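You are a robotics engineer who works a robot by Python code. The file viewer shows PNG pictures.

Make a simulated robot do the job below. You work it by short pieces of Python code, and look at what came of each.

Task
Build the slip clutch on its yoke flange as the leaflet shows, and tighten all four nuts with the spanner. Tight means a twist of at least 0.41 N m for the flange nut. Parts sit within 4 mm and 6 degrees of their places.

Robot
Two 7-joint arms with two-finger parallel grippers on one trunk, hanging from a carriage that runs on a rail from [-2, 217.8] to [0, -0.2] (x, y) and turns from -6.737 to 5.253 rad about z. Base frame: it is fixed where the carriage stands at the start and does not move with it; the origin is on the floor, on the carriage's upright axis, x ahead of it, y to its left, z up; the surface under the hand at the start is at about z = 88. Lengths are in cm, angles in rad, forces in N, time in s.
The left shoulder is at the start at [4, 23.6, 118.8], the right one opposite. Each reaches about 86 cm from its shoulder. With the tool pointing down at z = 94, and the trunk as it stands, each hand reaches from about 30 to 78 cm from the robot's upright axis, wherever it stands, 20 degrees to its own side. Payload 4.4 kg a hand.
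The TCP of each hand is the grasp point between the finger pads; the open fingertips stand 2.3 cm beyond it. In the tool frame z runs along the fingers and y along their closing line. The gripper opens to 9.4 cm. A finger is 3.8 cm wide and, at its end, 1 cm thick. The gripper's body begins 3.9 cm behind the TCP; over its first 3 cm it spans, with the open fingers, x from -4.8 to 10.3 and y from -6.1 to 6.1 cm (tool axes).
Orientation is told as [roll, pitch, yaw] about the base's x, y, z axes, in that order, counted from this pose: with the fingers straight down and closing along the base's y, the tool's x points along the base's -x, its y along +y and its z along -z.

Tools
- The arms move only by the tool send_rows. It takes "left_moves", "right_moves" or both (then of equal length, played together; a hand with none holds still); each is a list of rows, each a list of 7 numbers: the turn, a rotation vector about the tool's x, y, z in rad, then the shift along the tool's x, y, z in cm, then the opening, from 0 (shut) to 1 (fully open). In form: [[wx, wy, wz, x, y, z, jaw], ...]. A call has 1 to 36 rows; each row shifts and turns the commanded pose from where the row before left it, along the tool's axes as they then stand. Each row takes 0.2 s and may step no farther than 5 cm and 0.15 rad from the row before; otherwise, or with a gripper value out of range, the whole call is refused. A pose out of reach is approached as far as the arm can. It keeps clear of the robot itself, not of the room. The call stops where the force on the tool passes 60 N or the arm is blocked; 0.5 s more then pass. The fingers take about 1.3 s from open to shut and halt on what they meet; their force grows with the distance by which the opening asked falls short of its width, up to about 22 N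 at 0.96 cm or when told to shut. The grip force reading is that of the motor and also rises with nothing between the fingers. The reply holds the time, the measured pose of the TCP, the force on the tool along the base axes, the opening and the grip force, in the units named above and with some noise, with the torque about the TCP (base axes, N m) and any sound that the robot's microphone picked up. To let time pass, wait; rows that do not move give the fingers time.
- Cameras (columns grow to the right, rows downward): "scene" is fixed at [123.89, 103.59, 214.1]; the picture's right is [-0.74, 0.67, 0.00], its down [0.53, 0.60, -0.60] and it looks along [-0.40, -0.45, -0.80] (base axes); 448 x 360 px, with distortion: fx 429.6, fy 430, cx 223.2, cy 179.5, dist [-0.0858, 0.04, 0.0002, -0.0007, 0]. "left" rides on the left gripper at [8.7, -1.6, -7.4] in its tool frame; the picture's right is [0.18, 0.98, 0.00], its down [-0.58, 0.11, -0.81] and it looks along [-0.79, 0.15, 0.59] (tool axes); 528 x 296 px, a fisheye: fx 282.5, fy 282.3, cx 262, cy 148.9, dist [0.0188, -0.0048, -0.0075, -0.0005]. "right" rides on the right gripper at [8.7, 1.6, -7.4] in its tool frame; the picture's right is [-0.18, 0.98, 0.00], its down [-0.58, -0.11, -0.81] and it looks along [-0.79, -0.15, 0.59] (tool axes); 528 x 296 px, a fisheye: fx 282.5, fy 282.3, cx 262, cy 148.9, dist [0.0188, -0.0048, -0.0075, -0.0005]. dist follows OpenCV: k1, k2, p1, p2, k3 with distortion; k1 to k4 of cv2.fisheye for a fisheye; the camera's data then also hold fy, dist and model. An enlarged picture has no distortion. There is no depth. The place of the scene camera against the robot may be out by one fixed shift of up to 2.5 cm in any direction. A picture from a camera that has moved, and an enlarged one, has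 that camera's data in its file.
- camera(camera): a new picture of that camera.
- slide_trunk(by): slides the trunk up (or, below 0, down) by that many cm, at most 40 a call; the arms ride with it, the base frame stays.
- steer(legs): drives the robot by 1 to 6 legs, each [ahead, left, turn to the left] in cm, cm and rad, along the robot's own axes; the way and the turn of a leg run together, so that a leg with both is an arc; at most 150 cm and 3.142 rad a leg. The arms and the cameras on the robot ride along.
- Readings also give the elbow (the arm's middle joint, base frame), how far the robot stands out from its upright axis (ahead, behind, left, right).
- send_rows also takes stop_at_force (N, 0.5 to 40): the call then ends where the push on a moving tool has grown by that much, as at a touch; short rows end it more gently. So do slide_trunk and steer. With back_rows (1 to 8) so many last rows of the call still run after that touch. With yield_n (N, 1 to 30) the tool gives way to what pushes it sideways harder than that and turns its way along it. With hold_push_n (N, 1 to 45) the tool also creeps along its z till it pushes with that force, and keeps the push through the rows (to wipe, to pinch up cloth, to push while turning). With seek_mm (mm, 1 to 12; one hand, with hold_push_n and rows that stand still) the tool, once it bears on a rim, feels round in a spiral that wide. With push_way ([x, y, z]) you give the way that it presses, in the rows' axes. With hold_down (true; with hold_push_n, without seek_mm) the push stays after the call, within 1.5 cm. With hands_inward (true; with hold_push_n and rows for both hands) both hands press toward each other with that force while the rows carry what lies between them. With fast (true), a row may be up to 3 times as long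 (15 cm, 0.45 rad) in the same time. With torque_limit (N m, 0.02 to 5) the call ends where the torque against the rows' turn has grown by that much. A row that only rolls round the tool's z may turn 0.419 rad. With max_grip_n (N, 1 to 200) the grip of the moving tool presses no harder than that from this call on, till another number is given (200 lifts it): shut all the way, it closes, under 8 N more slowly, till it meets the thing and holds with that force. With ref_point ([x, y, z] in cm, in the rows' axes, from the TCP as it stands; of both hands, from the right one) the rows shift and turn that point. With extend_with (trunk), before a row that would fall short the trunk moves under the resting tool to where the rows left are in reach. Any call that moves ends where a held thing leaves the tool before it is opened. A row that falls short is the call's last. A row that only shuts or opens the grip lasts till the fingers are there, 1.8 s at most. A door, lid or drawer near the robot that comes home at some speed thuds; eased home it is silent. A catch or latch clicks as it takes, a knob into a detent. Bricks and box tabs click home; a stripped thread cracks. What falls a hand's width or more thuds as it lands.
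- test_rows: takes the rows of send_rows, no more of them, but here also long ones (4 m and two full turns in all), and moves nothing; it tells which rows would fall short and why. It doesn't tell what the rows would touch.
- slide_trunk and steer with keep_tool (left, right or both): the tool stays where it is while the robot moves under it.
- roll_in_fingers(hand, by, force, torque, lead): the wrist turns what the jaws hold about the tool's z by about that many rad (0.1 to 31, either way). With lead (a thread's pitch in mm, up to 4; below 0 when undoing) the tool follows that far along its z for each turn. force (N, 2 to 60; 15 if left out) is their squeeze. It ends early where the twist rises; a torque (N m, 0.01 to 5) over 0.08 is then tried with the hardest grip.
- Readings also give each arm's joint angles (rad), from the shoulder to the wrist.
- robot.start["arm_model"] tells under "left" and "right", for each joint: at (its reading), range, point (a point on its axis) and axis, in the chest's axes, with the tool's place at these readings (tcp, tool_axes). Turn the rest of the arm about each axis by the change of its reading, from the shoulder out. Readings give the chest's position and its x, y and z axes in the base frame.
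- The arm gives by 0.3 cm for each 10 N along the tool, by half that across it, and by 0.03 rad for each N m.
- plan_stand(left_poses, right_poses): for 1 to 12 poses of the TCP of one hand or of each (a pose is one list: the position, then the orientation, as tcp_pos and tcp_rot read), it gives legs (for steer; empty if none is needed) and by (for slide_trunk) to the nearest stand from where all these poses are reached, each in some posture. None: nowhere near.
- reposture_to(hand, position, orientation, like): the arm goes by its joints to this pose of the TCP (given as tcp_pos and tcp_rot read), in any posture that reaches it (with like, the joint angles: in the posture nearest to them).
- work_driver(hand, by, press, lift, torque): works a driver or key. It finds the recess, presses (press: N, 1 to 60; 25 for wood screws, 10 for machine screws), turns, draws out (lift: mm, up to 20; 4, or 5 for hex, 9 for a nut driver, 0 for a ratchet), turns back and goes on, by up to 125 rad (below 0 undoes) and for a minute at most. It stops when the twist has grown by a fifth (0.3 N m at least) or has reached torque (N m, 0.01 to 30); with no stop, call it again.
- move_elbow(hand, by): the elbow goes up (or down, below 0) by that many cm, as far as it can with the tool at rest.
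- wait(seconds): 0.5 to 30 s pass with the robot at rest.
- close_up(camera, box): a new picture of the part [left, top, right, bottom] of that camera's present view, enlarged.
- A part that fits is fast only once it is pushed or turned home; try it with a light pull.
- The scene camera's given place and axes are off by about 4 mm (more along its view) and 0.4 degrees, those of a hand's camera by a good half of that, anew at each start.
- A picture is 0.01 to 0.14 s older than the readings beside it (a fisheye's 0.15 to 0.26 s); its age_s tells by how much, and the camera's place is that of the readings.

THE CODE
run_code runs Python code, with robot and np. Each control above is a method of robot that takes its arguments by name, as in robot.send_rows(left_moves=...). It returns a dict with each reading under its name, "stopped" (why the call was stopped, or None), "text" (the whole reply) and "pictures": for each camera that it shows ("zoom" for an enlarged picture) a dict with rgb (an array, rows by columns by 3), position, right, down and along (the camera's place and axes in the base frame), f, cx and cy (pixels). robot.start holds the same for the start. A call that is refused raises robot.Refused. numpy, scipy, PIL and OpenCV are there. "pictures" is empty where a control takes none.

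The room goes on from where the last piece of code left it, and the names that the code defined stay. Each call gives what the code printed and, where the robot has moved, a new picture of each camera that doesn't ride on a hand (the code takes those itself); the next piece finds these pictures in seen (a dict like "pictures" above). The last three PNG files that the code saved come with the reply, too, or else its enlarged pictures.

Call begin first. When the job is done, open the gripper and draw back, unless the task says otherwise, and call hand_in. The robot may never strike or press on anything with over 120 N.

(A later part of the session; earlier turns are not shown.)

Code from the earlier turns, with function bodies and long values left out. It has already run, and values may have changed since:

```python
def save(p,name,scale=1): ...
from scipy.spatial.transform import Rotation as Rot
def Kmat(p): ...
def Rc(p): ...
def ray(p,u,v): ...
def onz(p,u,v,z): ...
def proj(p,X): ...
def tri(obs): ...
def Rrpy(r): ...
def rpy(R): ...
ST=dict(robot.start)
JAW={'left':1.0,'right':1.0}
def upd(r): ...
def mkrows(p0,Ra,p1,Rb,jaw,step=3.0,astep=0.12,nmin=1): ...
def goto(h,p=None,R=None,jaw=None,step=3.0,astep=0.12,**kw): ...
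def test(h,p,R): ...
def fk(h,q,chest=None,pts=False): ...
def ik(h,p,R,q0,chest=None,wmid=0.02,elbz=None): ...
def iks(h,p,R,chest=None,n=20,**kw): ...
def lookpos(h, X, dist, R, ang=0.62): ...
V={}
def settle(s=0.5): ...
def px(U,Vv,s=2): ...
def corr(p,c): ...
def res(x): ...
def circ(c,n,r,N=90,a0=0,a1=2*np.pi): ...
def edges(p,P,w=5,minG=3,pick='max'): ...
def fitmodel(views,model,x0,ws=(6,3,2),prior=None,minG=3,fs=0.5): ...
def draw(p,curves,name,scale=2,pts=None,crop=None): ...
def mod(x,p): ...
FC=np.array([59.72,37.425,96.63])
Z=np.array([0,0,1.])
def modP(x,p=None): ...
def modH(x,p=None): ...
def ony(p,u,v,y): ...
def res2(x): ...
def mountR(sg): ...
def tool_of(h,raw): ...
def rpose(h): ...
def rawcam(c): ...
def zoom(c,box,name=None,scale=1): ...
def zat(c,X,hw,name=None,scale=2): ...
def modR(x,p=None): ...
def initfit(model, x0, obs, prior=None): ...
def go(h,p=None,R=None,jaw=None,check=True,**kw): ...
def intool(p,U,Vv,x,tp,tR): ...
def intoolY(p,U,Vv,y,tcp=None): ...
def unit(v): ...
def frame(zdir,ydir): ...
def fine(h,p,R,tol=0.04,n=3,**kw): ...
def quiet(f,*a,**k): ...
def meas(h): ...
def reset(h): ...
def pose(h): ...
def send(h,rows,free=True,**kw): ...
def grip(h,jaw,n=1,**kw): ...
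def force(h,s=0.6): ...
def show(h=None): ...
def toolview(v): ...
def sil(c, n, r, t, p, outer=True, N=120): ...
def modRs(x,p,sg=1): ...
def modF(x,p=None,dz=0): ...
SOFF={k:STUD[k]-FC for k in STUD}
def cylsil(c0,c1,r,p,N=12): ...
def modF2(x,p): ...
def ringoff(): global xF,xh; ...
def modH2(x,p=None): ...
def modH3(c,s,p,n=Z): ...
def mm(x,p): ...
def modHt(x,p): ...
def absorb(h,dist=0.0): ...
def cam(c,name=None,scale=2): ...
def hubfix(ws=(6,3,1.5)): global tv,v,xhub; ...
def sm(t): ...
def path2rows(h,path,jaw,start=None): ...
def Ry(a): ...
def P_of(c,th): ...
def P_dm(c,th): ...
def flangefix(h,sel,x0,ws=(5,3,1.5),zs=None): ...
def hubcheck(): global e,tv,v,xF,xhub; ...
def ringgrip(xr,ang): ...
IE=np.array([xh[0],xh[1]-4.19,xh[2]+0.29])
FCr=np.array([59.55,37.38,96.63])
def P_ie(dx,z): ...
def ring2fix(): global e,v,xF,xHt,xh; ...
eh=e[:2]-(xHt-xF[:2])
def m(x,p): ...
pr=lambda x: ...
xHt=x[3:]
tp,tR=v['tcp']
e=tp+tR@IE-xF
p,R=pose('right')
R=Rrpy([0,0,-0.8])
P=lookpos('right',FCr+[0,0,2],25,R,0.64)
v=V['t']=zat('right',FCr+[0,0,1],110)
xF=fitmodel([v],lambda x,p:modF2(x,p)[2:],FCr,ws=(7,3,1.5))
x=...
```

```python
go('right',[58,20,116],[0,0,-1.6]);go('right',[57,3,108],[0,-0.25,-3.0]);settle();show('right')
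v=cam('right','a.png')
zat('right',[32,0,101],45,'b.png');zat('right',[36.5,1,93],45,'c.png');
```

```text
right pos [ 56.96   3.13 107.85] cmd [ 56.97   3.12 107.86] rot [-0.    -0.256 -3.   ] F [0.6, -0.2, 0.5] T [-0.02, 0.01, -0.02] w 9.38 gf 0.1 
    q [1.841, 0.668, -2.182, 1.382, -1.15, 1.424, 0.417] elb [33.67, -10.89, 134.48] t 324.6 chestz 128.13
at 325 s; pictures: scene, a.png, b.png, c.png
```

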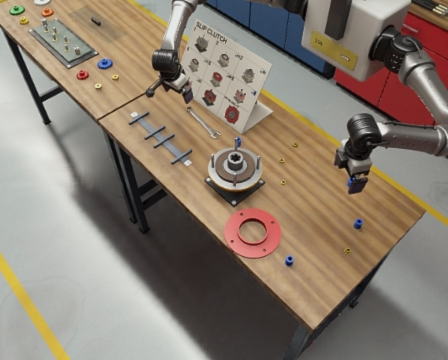

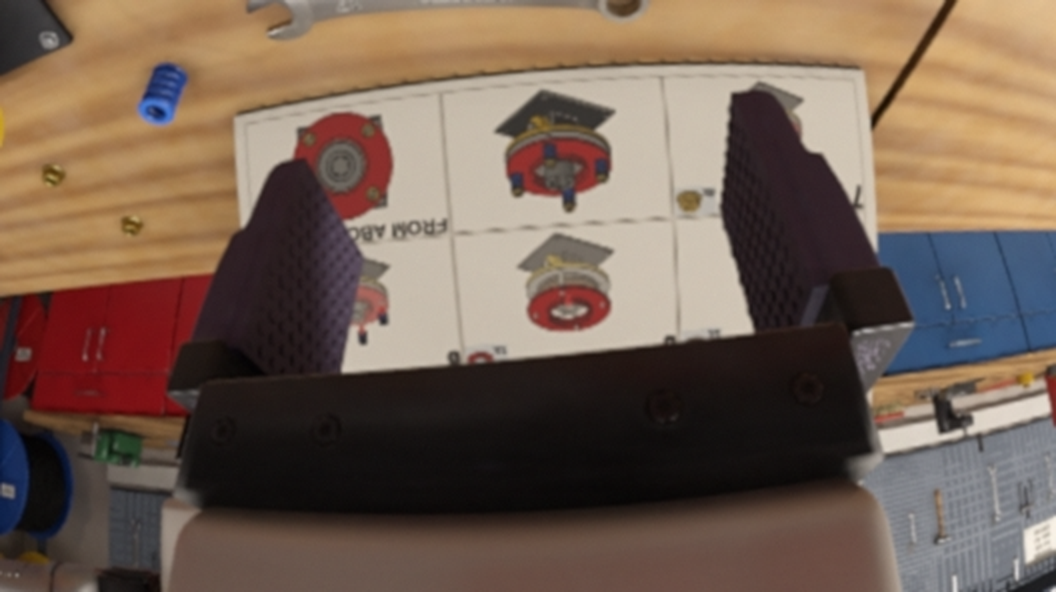

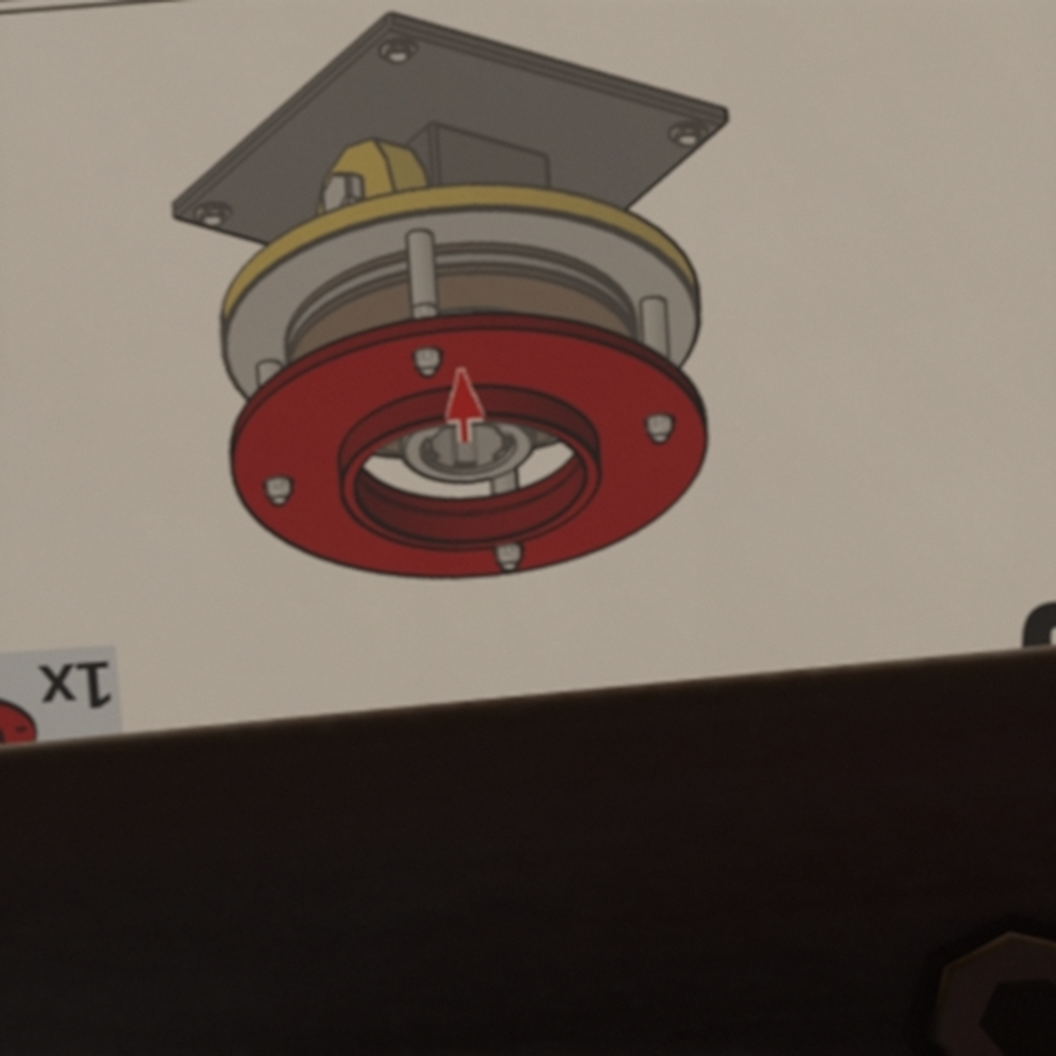

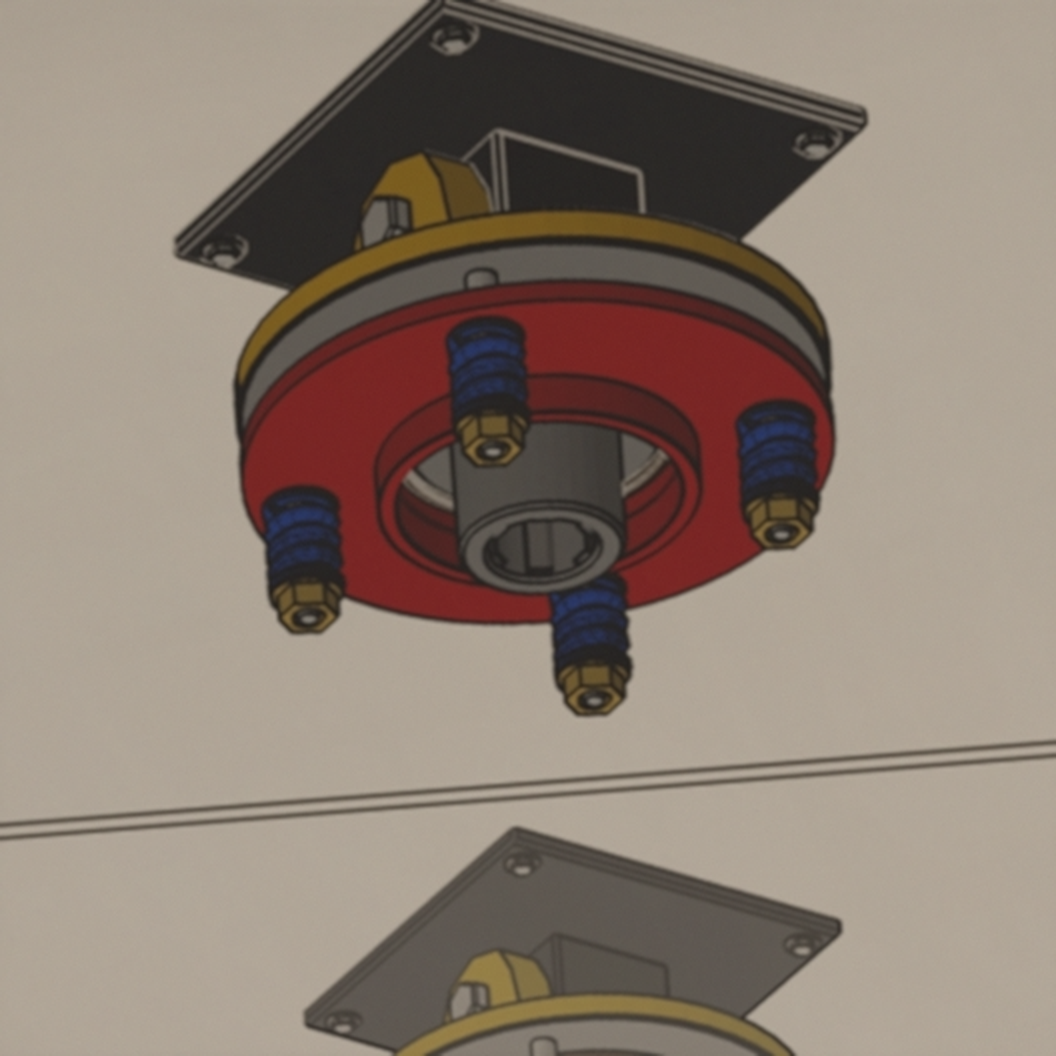

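```python
go('right',[57,3,118],[0,0,-2.2]);go('right',[56,8,128],[0,0,-1.2]);upd(robot.move_elbow(hand='right',by=4))
upd(robot.steer(legs=[[0,5,0],[0,0,-0.3]]));upd(robot.slide_trunk(by=-3));reset('left');reset('right');show();print(ST['robot x, y, heading'])
PC=np.array([69.73,57.16,88.96]);sP=[9.356,1.33,4.552,5.15,7.69,0.548]
def modPl(c,a,p,n=Z,th=0.6):
    c=np.array(c);n=unit(n);u=unit(np.cross([0,1,0],n));w=np.cross(n,u)
    L=[sil(c,n,sP[0],th,p),circ(c+sP[1]*n,n,sP[2])]
    for k in range(4):
        b=a+k*np.pi/2;L.append(circ(c+sP[4]*(np.cos(b)*u+np.sin(b)*w),n,sP[5],24))
    return L
# holes lie at 45 deg to the tool's axes when yaw = hole angle - 45 deg
yawP=1.323-np.pi/4-np.pi/2;print(yawP)
Rg=Rrpy([0,0,yawP]);go('left',[69.7,57.2,112],Rg,jaw=0.66);go('left',[69.7,57.2,97],Rg,step=2);settle();show('left')
v=V['t']=cam('left');x=fitmodel([v],lambda x,p:modPl(x[:3],x[3],p),[*PC,1.323],ws=(6,3,1.5));print(x,x[:3]-v['tcp'][0]);xPl=x
draw(v,modPl(x[:3],x[3],v),'a.png');
```

```text
left pos [ 59.46  61.49 116.65] cmd [ 59.46  61.49 116.65] rot [ 0.006 -0.006 -0.807] F [-0.1, 0.5, 0.0] T [-0.03, 0.02, 0.01] w 9.39 gf 0.1 
    q [1.536, 1.122, -1.311, 1.765, 1.593, -1.792, 0.136] elb [37.84, 85.41, 125.42] t 332.6 chestz 125.36 
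right pos [ 45.6   -2.41 125.3 ] cmd [ 45.6   -2.41 125.3 ] rot [-0.     0.002 -1.502] F [0.1, 0.3, 1.0] T [0.02, -0.01, -0.03] w 9.38 gf 0.1 
    q [2.211, 0.677, -2.11, 1.539, -1.08, 1.494, -1.234] elb [14.95, -13.07, 142.65] t 332.6 chestz 125.36 
[-0.32, 38.86, -0.302]
-1.0331944901923449
left pos [69.65 57.2  97.18] cmd [69.68 57.21 97.11] rot [ 0.003  0.002 -1.031] F [-0.4, -0.2, 0.8] T [0.02, -0.02, 0.04] w 6.19 gf 0.1 
    q [1.25, 0.813, -1.379, 1.243, 1.374, -1.461, -0.311] elb [43.41, 76.08, 117.31] t 336.9 chestz 125.86 
fit n 139 med 0.25 inl 0.99
[69.696 57.073 88.772  1.324] [ 0.067 -0.182 -8.424]
at 337 s; pictures: scene, a.png
```

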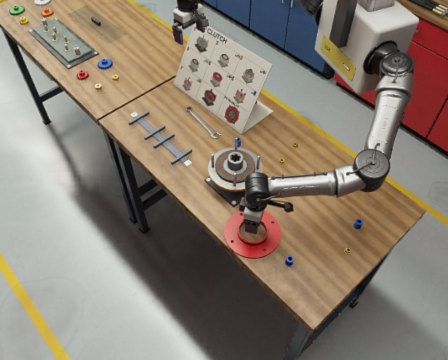

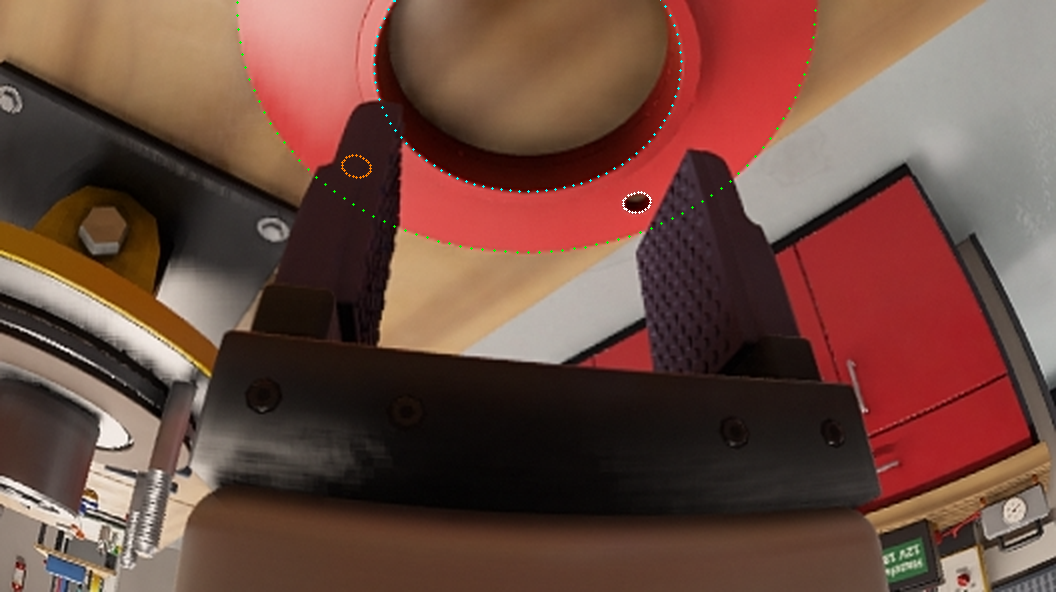

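```python
d=x[:3]-v['tcp'][0];p,R=pose('left');goto('left',p+[d[0],d[1],-3],jaw=0.53);goto('left',p+[d[0],d[1],-6.4],step=0.4,stop_at_force=3);settle();show('left')
def modPt(x,p): 
    return modPl(x[:3],x[5],p,-unit([x[3],x[4],1]))
v=cam('left');tv=toolview(v);xpl=fitmodel([tv],modPt,[0,0,2.0,0,0,np.pi/4],ws=(6,3,1.5));print(xpl)
draw(tv,modPt(xpl,tv),'a.png');
```

```text
left pos [69.85 56.9  90.66] cmd [69.77 56.99 90.69] rot [-0.006 -0.    -1.031] F [0.5, 0.0, -0.1] T [0.02, 0.02, 0.0] w 5.01 gf 0.1 
    q [1.155, 0.757, -1.379, 1.136, 1.344, -1.36, -0.356] elb [43.11, 74.3, 114.55] t 340.5 chestz 125.86 
fit n 150 med 0.24 inl 0.93
[0.051 0.033 2.072 0.002 0.007 0.784]
at 341 s; pictures: scene, a.png
```

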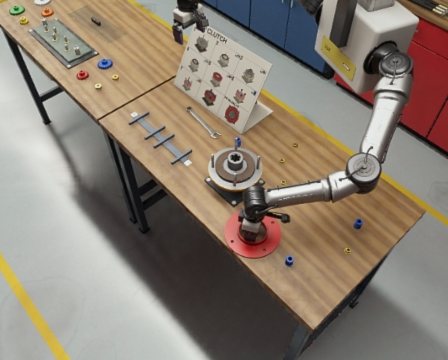

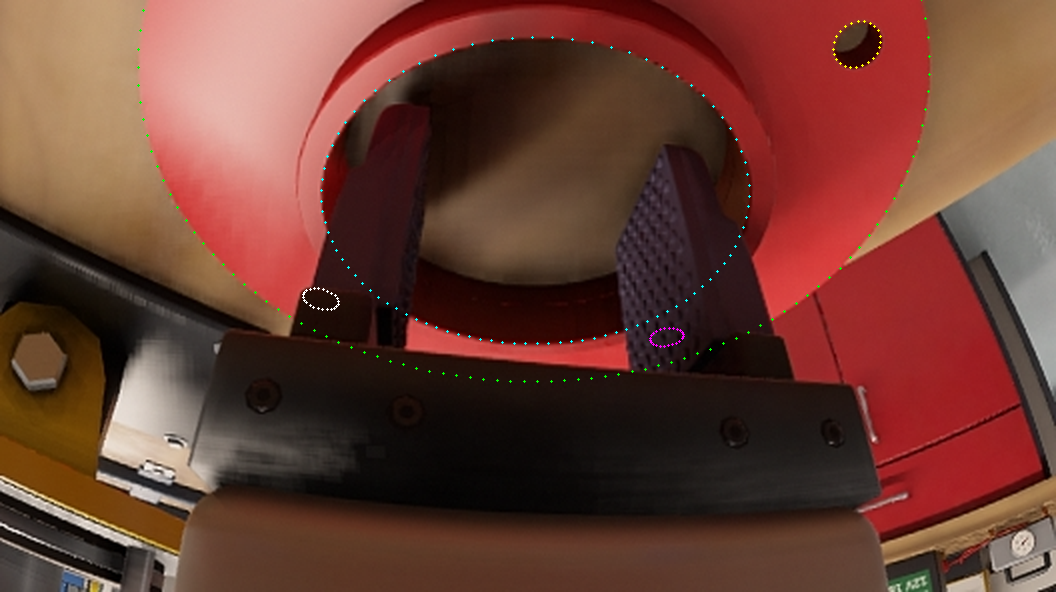

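```python
send('left',[[0,0,0,0,0,0.1,0.53]]*2,free=False,stop_at_force=3);print(force('left'))
grip('left',0.63);r=grip('left',0.85);settle();print(ST['left_width'],ST['left_gripper_force'],ST['left_mean force'],r['stopped'])
def platefix(ws=(5,3,1.5)):
    global v,tv,xpl
    v=cam('left');tv=toolview(v);xpl=quiet(fitmodel,[tv],modPt,xpl,ws=ws);return xpl
print(platefix())
for i in range(4):
    send('left',[[0,0,0,0,0,-0.1,0.85]]*2,free=False);settle();print(platefix(),ST['left_mean force'],ST['left_torque'],ST['left_width'],ST['left_gripper_force'])
draw(tv,modPt(xpl,tv),'a.png');
```

```text
(array([-0.6, -0.1,  0.4]), array([-0.02,  0.02, -0.02]))
6.44 0.1 [0.74, 0.92, -0.15] None
[-0.055  0.014  1.8    0.003  0.005  0.771]
[-0.054  0.017  1.789 -0.001  0.006  0.784] [1.34, 2.22, -5.0] [0.02, 0.01, 0.02] 6.44 0.1
[-0.059  0.015  1.8   -0.005  0.006  0.783] [0.79, 0.05, -10.27] [0.15, 0.14, -0.02] 6.44 0.1
[-0.064  0.014  1.823 -0.017  0.006  0.784] [0.36, -0.04, -12.15] [0.11, 0.06, -0.02] 6.45 0.0
[-0.065  0.015  1.852 -0.032  0.006  0.783] [-0.04, 0.0, -12.77] [0.04, 0.04, 0.02] 6.49 0.2
at 357 s; pictures: scene, a.png
```

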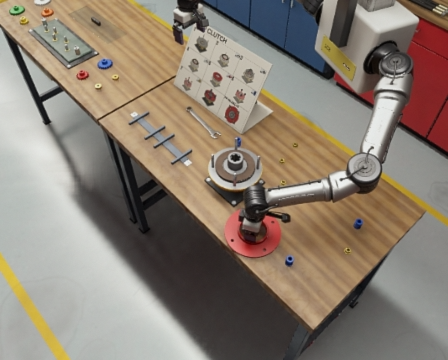

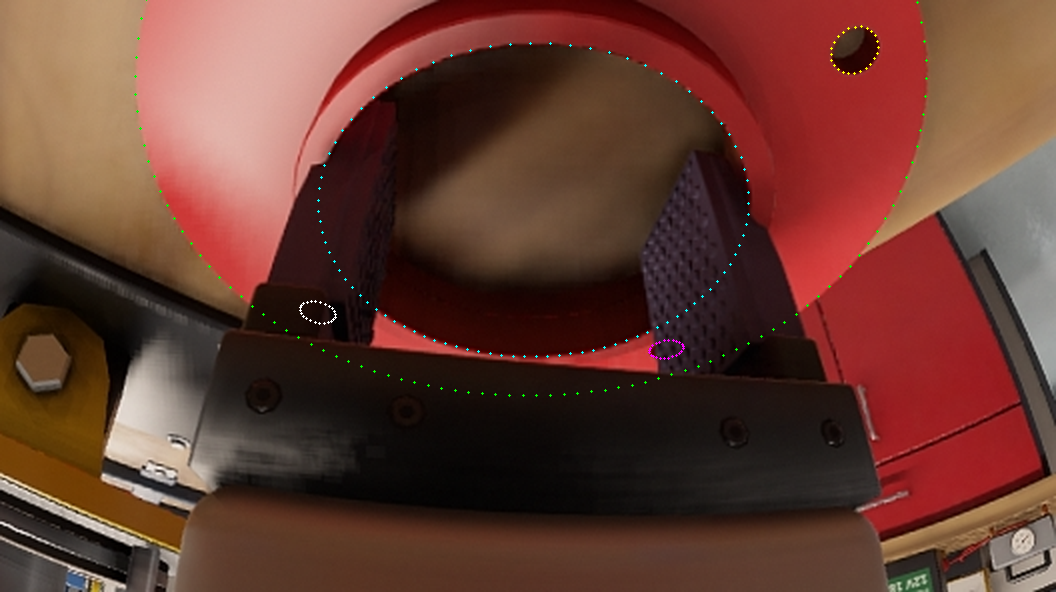

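```python
for i in range(3):
    send('left',[[0,0,0,0,0,-0.1,0.85]]*2,free=False);settle();print(platefix(),ST['left_mean force'],ST['left_torque'],ST['left_width'],ST['time_s'],v['tcp'][0])
settle(2);print(platefix(),ST['left_mean force'],ST['left_torque'],ST['left_width'],ST['time_s'],v['tcp'][0])
draw(tv,modPt(xpl,tv),'a.png');zat('scene',[70,57,90],35,'b.png');
```

```text
[-0.065  0.018  1.866 -0.037  0.005  0.783] [0.04, 0.29, -13.5] [0.0, -0.02, 0.03] 6.49 359.9 [69.734 57.104 90.992]
[-0.069  0.016  1.871 -0.04   0.006  0.783] [-0.12, 0.0, -13.31] [0.02, 0.0, -0.03] 6.49 361.7 [69.665 57.019 91.149]
[-0.07   0.017  1.874 -0.041  0.005  0.783] [0.05, -0.17, -13.56] [0.0, 0.03, 0.03] 6.49 363.6 [69.72  57.019 91.375]
[-0.071  0.015  1.877 -0.042  0.006  0.783] [-0.07, -0.14, -13.22] [0.02, -0.04, -0.02] 6.49 366.2 [69.719 57.019 91.375]
at 367 s; pictures: scene, a.png, b.png
```

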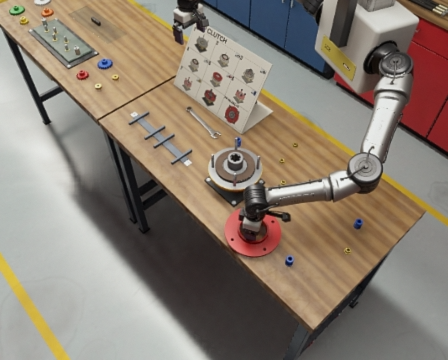

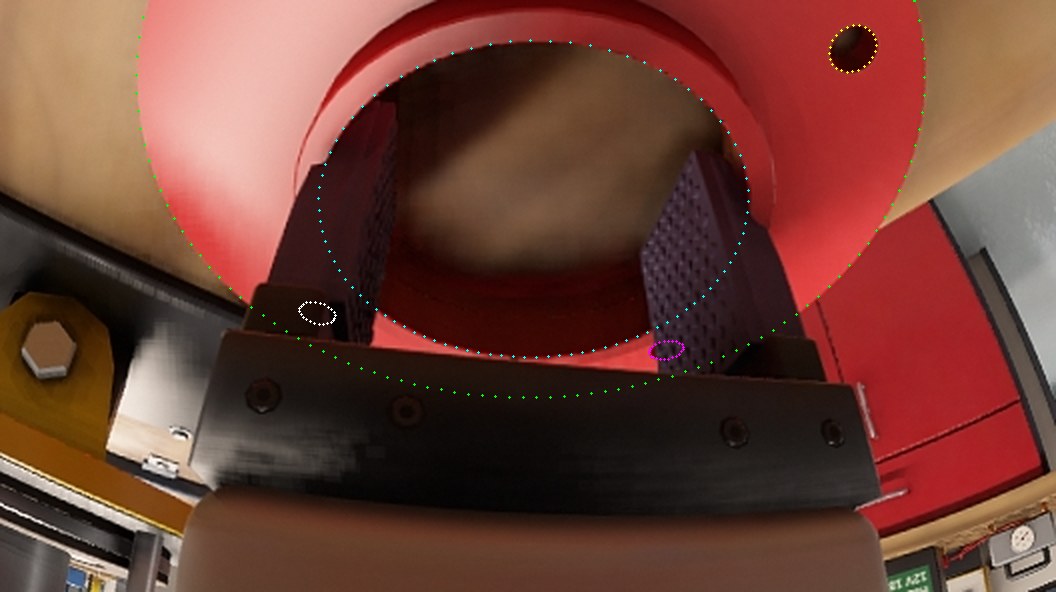

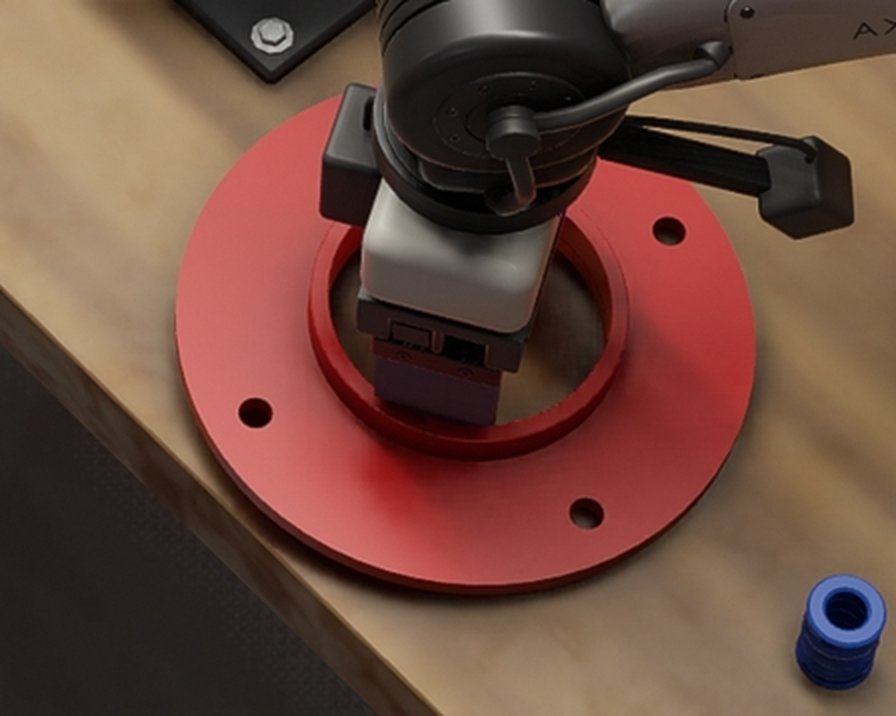

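```python
send('left',[[0,0,0,0,0,-1.5,0.85],[0,0,0,0,0,1.3,0.85],[0,0,0,0,0,-1.3,0.85]],free=False);settle();print(platefix(),ST['left_mean force'],ST['left_torque'],ST['left_width'],ST['time_s'],v['tcp'][0])
```

```text
[-0.077  0.015  1.877 -0.042  0.006  0.783] [-0.37, 0.16, -13.31] [-0.02, -0.03, 0.02] 6.49 371.0 [69.765 57.185 92.863]
at 371 s; pictures: scene
```

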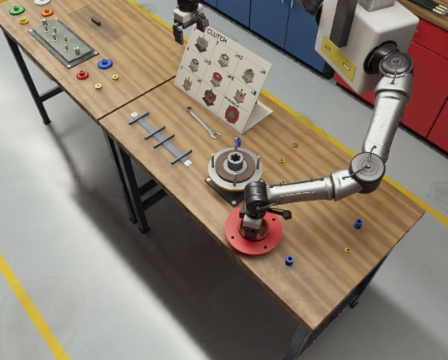

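```python
SANG=np.mean([(np.arctan2(SOFF[k][1],SOFF[k][0]))%(np.pi/2) for k in 'ABCD']);print(SANG)
def plateframe(x):
    n=-unit([x[3],x[4],1]);u=unit(np.cross([0,1,0],n));w=np.cross(n,u);h=np.cos(x[5])*u+np.sin(x[5])*w
    return np.stack([h,np.cross(n,h),n],1)
def Rz(a): return Rot.from_rotvec([0,0,a]).as_matrix()
Ft=plateframe(xpl);p,R=pose('left');hw=R@Ft[:,0];a0=np.arctan2(hw[1],hw[0]);print(a0)
k=np.round((a0-0.53-SANG)/(np.pi/2));AT=SANG+k*np.pi/2;Rt=Rz(AT)@Ft.T;print(AT,rpy(Rt))
def smooth(h,p1,R1,N,jaw=None,**kw):
    p0,Ra=pose(h)
    if np.shape(R1)==(3,):R1=Rrpy(R1)
    rv=Rot.from_matrix(Ra.T@R1).as_rotvec()
    path=[(p0+(np.array(p1)-p0)*sm(t),Ra@Rot.from_rotvec(rv*sm(t)).as_matrix()) for t in np.linspace(0,1,N+1)[1:]]
    return send(h,path2rows(h,path,JAW[h] if jaw is None else jaw),**kw)
Pt=FC+[0,0,8.6]-Rt@xpl[:3];print(Pt,test('left',[p[0],p[1],Pt[2]],R))
smooth('left',[p[0],p[1]+0.5,Pt[2]+0.3],R,20);print(platefix(),ST['left_width'])
print(test('left',Pt,Rt))
if xpl[2]<1.95:
    smooth('left',Pt,Rt,22);settle();print(platefix(),ST['left_width']);show('left')
Ro=Rrpy([0,-0.4,1.57]);Po=lookpos('right',[59.7,37.4,102],30,Ro,0.70);print(Po)
draw(tv,modPt(xpl,tv),'a.png');
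```

```text
0.7972103710341163
-0.24773523547116144
-0.7735859557607803 [-0.006  0.042 -1.557]
[ 59.716  37.423 107.109] every row is in reach
  (pose off by [-0.135 -0.021 -0.586] [-0.128 -0.01  -0.6  ] )
[-0.083  0.02   1.879 -0.042  0.005  0.784] 6.49
every row is in reach
[-0.084  0.021  1.889 -0.043  0.005  0.783] 6.48
left pos [ 59.66  37.39 107.12] cmd [ 59.69  37.42 107.13] rot [-0.009  0.04  -1.558] F [-0.3, -0.8, -13.5] T [-0.02, 0.01, -0.03] w 6.48 gf 0.1 
    q [1.407, 0.56, -1.391, 1.539, 1.424, -1.698, -0.298] elb [47.31, 66.87, 120.84] t 383.6 chestz 125.92 
[ 57.792  21.854 112.304]
at 384 s; pictures: scene, a.png
```

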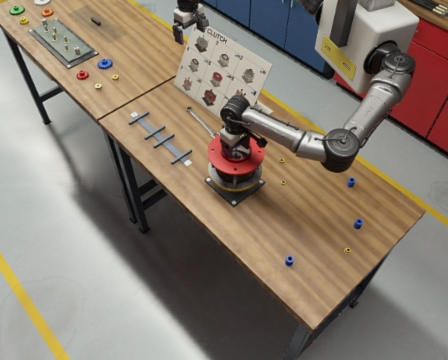

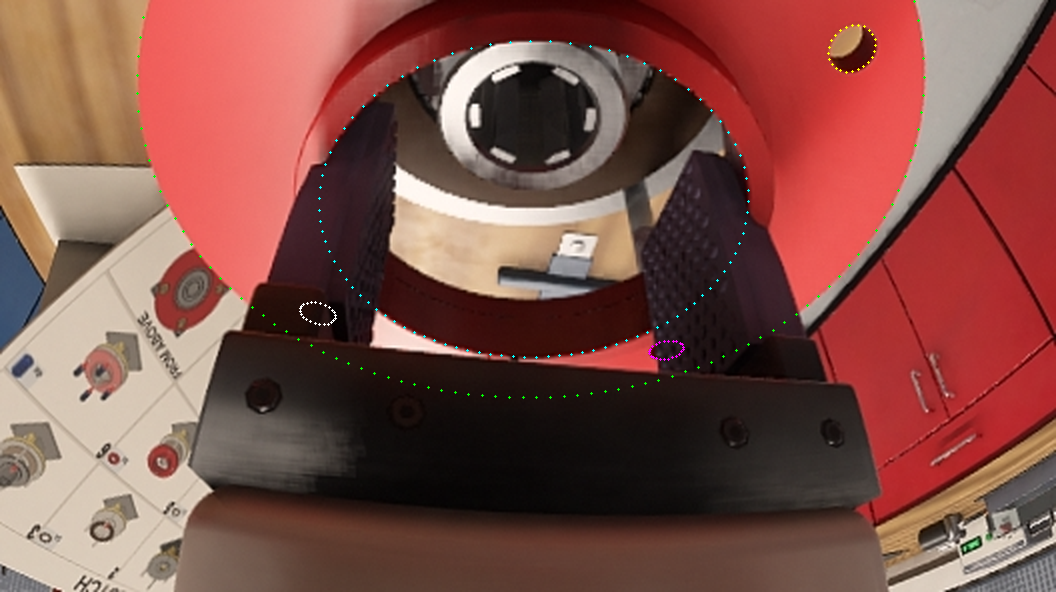

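```python
go('right',[50,2,123],[0,0,-3.1]);go('right',[54,8,119],[0,-0.2,1.57]);go('right',[57.8,20,110.5],Ro,step=2);settle();show('right');show('left')
vr=zat('right',[59.7,37.4,102],110)
def modBoth(x,p):
    F=modF2(x[:3],p);return [F[i] for i in (2,4,5,13,14)]+modPl(x[3:6],x[8],p,[x[6],x[7],1])
x0=np.array([*FCr,*(FCr+[0,0,8.6]),0,0,SANG])
draw(vr,modBoth(x0,vr),'a.png');
```

```text
right pos [ 57.75  19.97 110.49] cmd [ 57.74  20.   110.47] rot [-0.001 -0.404  1.567] F [-0.7, 0.5, 0.8] T [0.0, 0.02, -0.02] w 9.38 gf 0.0 
    q [1.836, 0.209, -2.084, 1.194, -0.754, 1.077, 1.969] elb [29.49, -0.52, 134.11] t 396.3 chestz 125.69 
left pos [ 59.71  37.42 107.11] cmd [ 59.69  37.42 107.13] rot [-0.009  0.04  -1.558] F [0.3, 0.6, -13.0] T [0.02, 0.01, 0.0] w 6.48 gf 0.1 
    q [1.408, 0.56, -1.389, 1.538, 1.426, -1.7, -0.298] elb [46.91, 66.34, 120.99] t 396.3 chestz 125.69
at 397 s; pictures: scene, a.png
```

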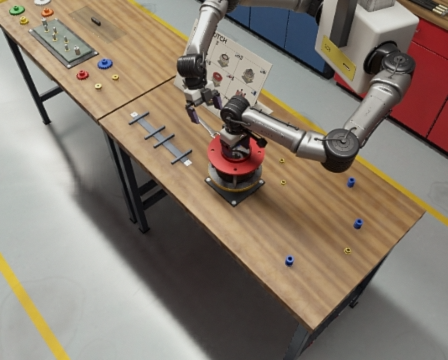

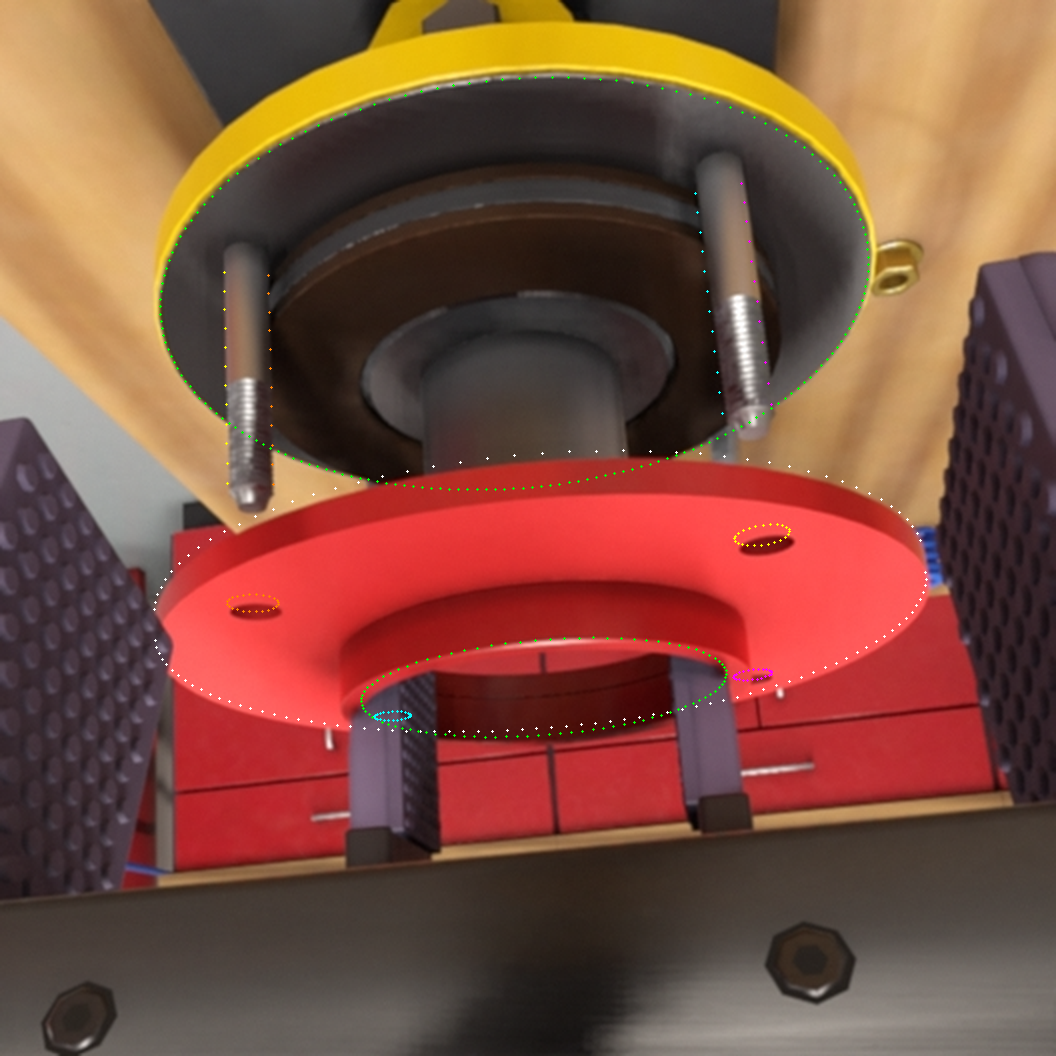

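```python
print(JAW); show()
def modBoth(x,p):
    F=modF2(x[:3],p);return [F[i] for i in (2,4,5,13,14)]+modPl(x[3:6],x[8],p,[x[6],x[7],1],x[9])
xB=fitmodel([vr],modBoth,[*x0[:5],x0[5]+0.15,0,0,SANG,0.6],ws=(6,4,2),minG=2);print(xB,'plate-flange',xB[3:6]-xB[:3],'dyaw',xB[8]-SANG)
draw(vr,modBoth(xB,vr),'a.png')
platefix();tp,tR=v['tcp'];print('left cam: plate centre',tp+tR@xpl[:3],'normal',tR@plateframe(xpl)[:,2],'hole dir',np.arctan2(*(tR@plateframe(xpl)[:,0])[1::-1])-AT)
```

```text
{'left': 0.85, 'right': 1.0}
left pos [ 59.71  37.41 107.11] cmd [ 59.69  37.42 107.13] rot [-0.009  0.04  -1.558] F [0.3, 0.6, -13.0] T [0.02, 0.01, 0.0] w 6.48 gf 0.1 
    q [1.408, 0.56, -1.389, 1.538, 1.426, -1.7, -0.298] elb [46.91, 66.34, 120.99] t 396.3 chestz 125.69 
right pos [ 57.75  19.97 110.49] cmd [ 57.74  20.   110.47] rot [-0.001 -0.404  1.567] F [-0.7, 0.5, 0.8] T [0.0, 0.02, -0.02] w 9.38 gf 0.0 
    q [1.836, 0.209, -2.084, 1.194, -0.754, 1.077, 1.969] elb [29.49, -0.52, 134.11] t 396.3 chestz 125.69 
fit n 398 med 0.3 inl 0.85
[ 59.496  37.196  96.629  59.523  37.361 105.413   0.      0.008   0.79    0.689] plate-flange [0.027 0.165 8.783] dyaw -0.007532706131817779
left cam: plate centre [ 59.705  37.459 105.167] normal [0.002 0.003 1.   ] hole dir -0.0006570251514902425
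at 401 s; pictures: a.png
```

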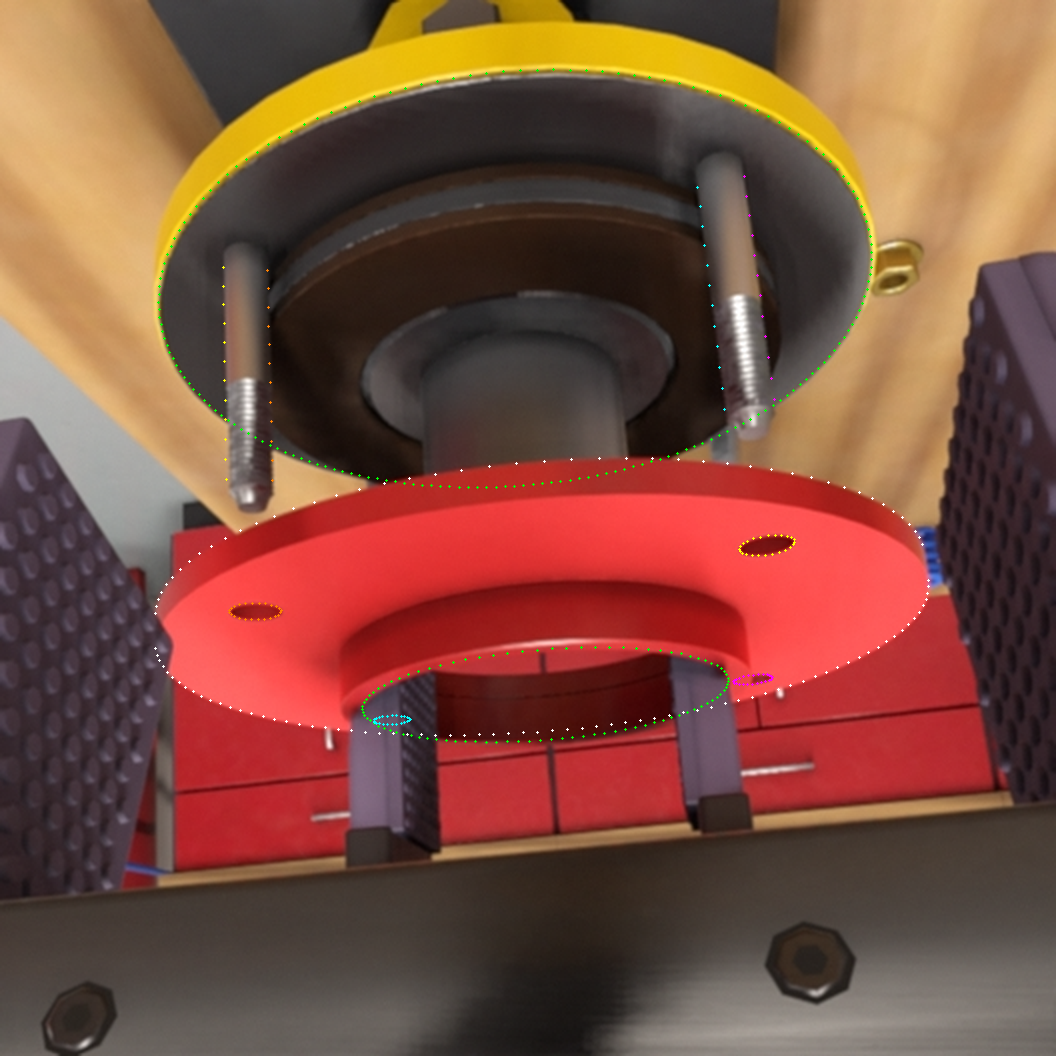

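```python
p,R=pose('left');goto('left',p+[0,0,-1.2],step=0.3,stop_at_force=5,free=False);settle()
def bothfix(dz):
    global vr,xB,v,xF
    vr=zat('right',[59.7,37.4,101],110)
    def mb(x,p):
        F=modF2(x[:3],p);return [F[i] for i in (4,5,13,14)]+[circ(x[:3],Z,x[10],120)]+[modPl(x[3:6],x[8],p,[x[6],x[7],1],x[9])[i] for i in (0,2,3,4,5)]
    x=np.array([*xB[:10],xB[10] if len(xB)>10 else 9.3]);x[5]+=dz
    xB=fitmodel([vr],mb,x,ws=(6,4,2),minG=2,prior=lambda x:[(x[2]-96.65)*5]);rel=xB[3:6]-xB[:3];print(xB,'\nright: plate-flange',rel,'dyaw',xB[8]-SANG);draw(vr,mb(xB,vr),'a.png')
    platefix();tp,tR=v['tcp'];pc=tp+tR@xpl[:3]
    def ml(x,p): return [circ(np.array(x)+[0.085,-0.145,5.2],Z,r) for r in (1.88,2.53)]+[circ(x,Z,9.233,180,)]
    xF=fitmodel([v],ml,pc-rel,ws=(4,2),prior=lambda x:[(pc[2]-x[2]-rel[2])*6]);print('left: plate-flange',pc-xF,ST['left_mean force']);draw(v,ml(xF,v),'b.png')
bothfix(-1.2)
```

```text
fit n 291 med 0.26 inl 0.9
[ 59.499  37.245  96.596  59.544  37.385 104.158  -0.001   0.006   0.791   0.697   9.253] 
right: plate-flange [0.045 0.14  7.562] dyaw -0.0064836771794626324
fit n 201 med 0.24 inl 0.96
left: plate-flange [0.096 0.079 7.418] [0.37, 0.34, -13.33]
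at 407 s; pictures: scene, a.png, b.png
```

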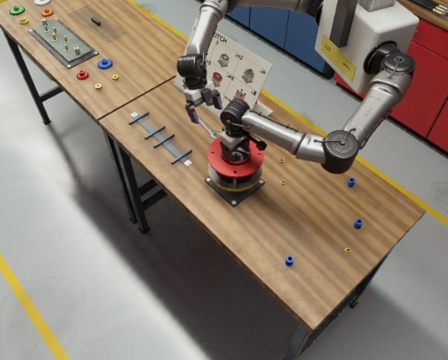

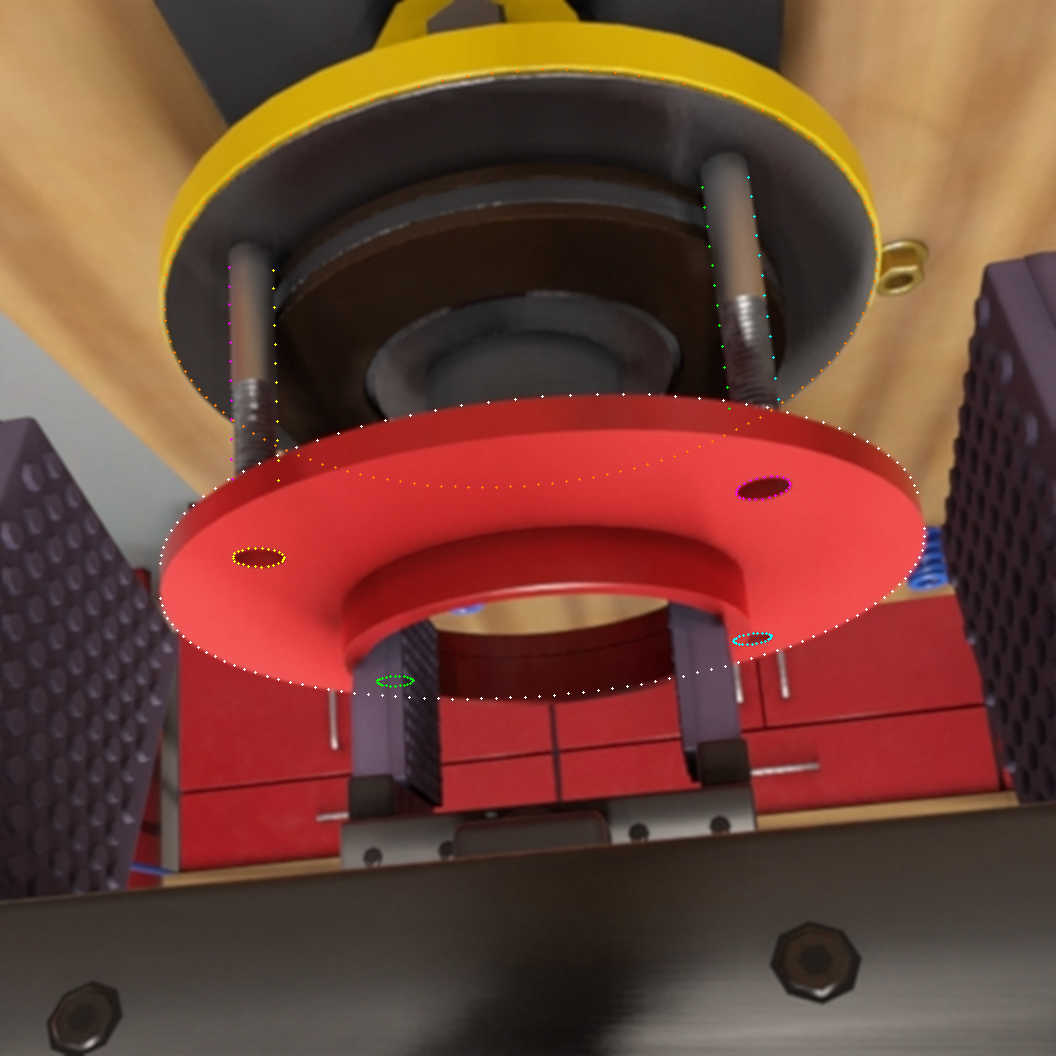

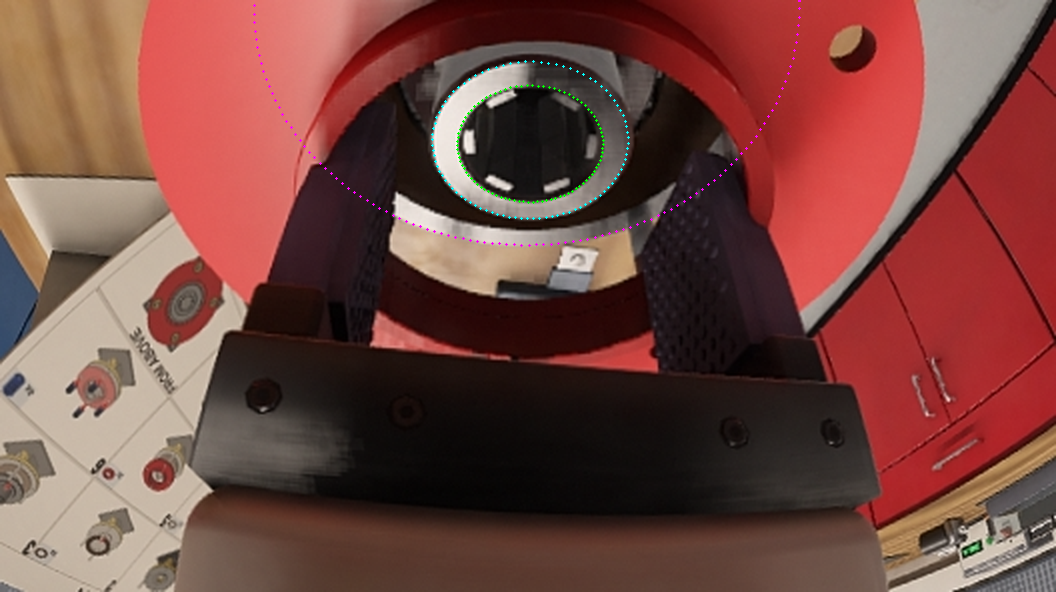

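```python
p,R=pose('left');goto('left',p+[-0.06,-0.09,-0.25],Rz(0.003)@R,free=False)
p,R=pose('left');r=goto('left',p+[0,0,-1.5],step=0.1,stop_at_force=6,free=False);print(force('left'),ST['left_mean force'])
bothfix(-1.75 if not r['stopped'] else -0.7)
```

```text
(array([  1.7,  -1.9, -12.8]), array([-0.05, -0.03,  0.09])) [1.43, -2.09, -12.3]
fit n 270 med 0.26 inl 0.9
[ 59.566  37.274  96.639  59.559  37.387 102.594  -0.      0.006   0.794   0.68    9.24 ] 
right: plate-flange [-0.007  0.114  5.955] dyaw -0.0030618296369306908
fit n 205 med 0.24 inl 0.94
left: plate-flange [0.038 0.089 5.769] [1.43, -2.09, -12.3]
at 415 s; pictures: scene, a.png, b.png
```

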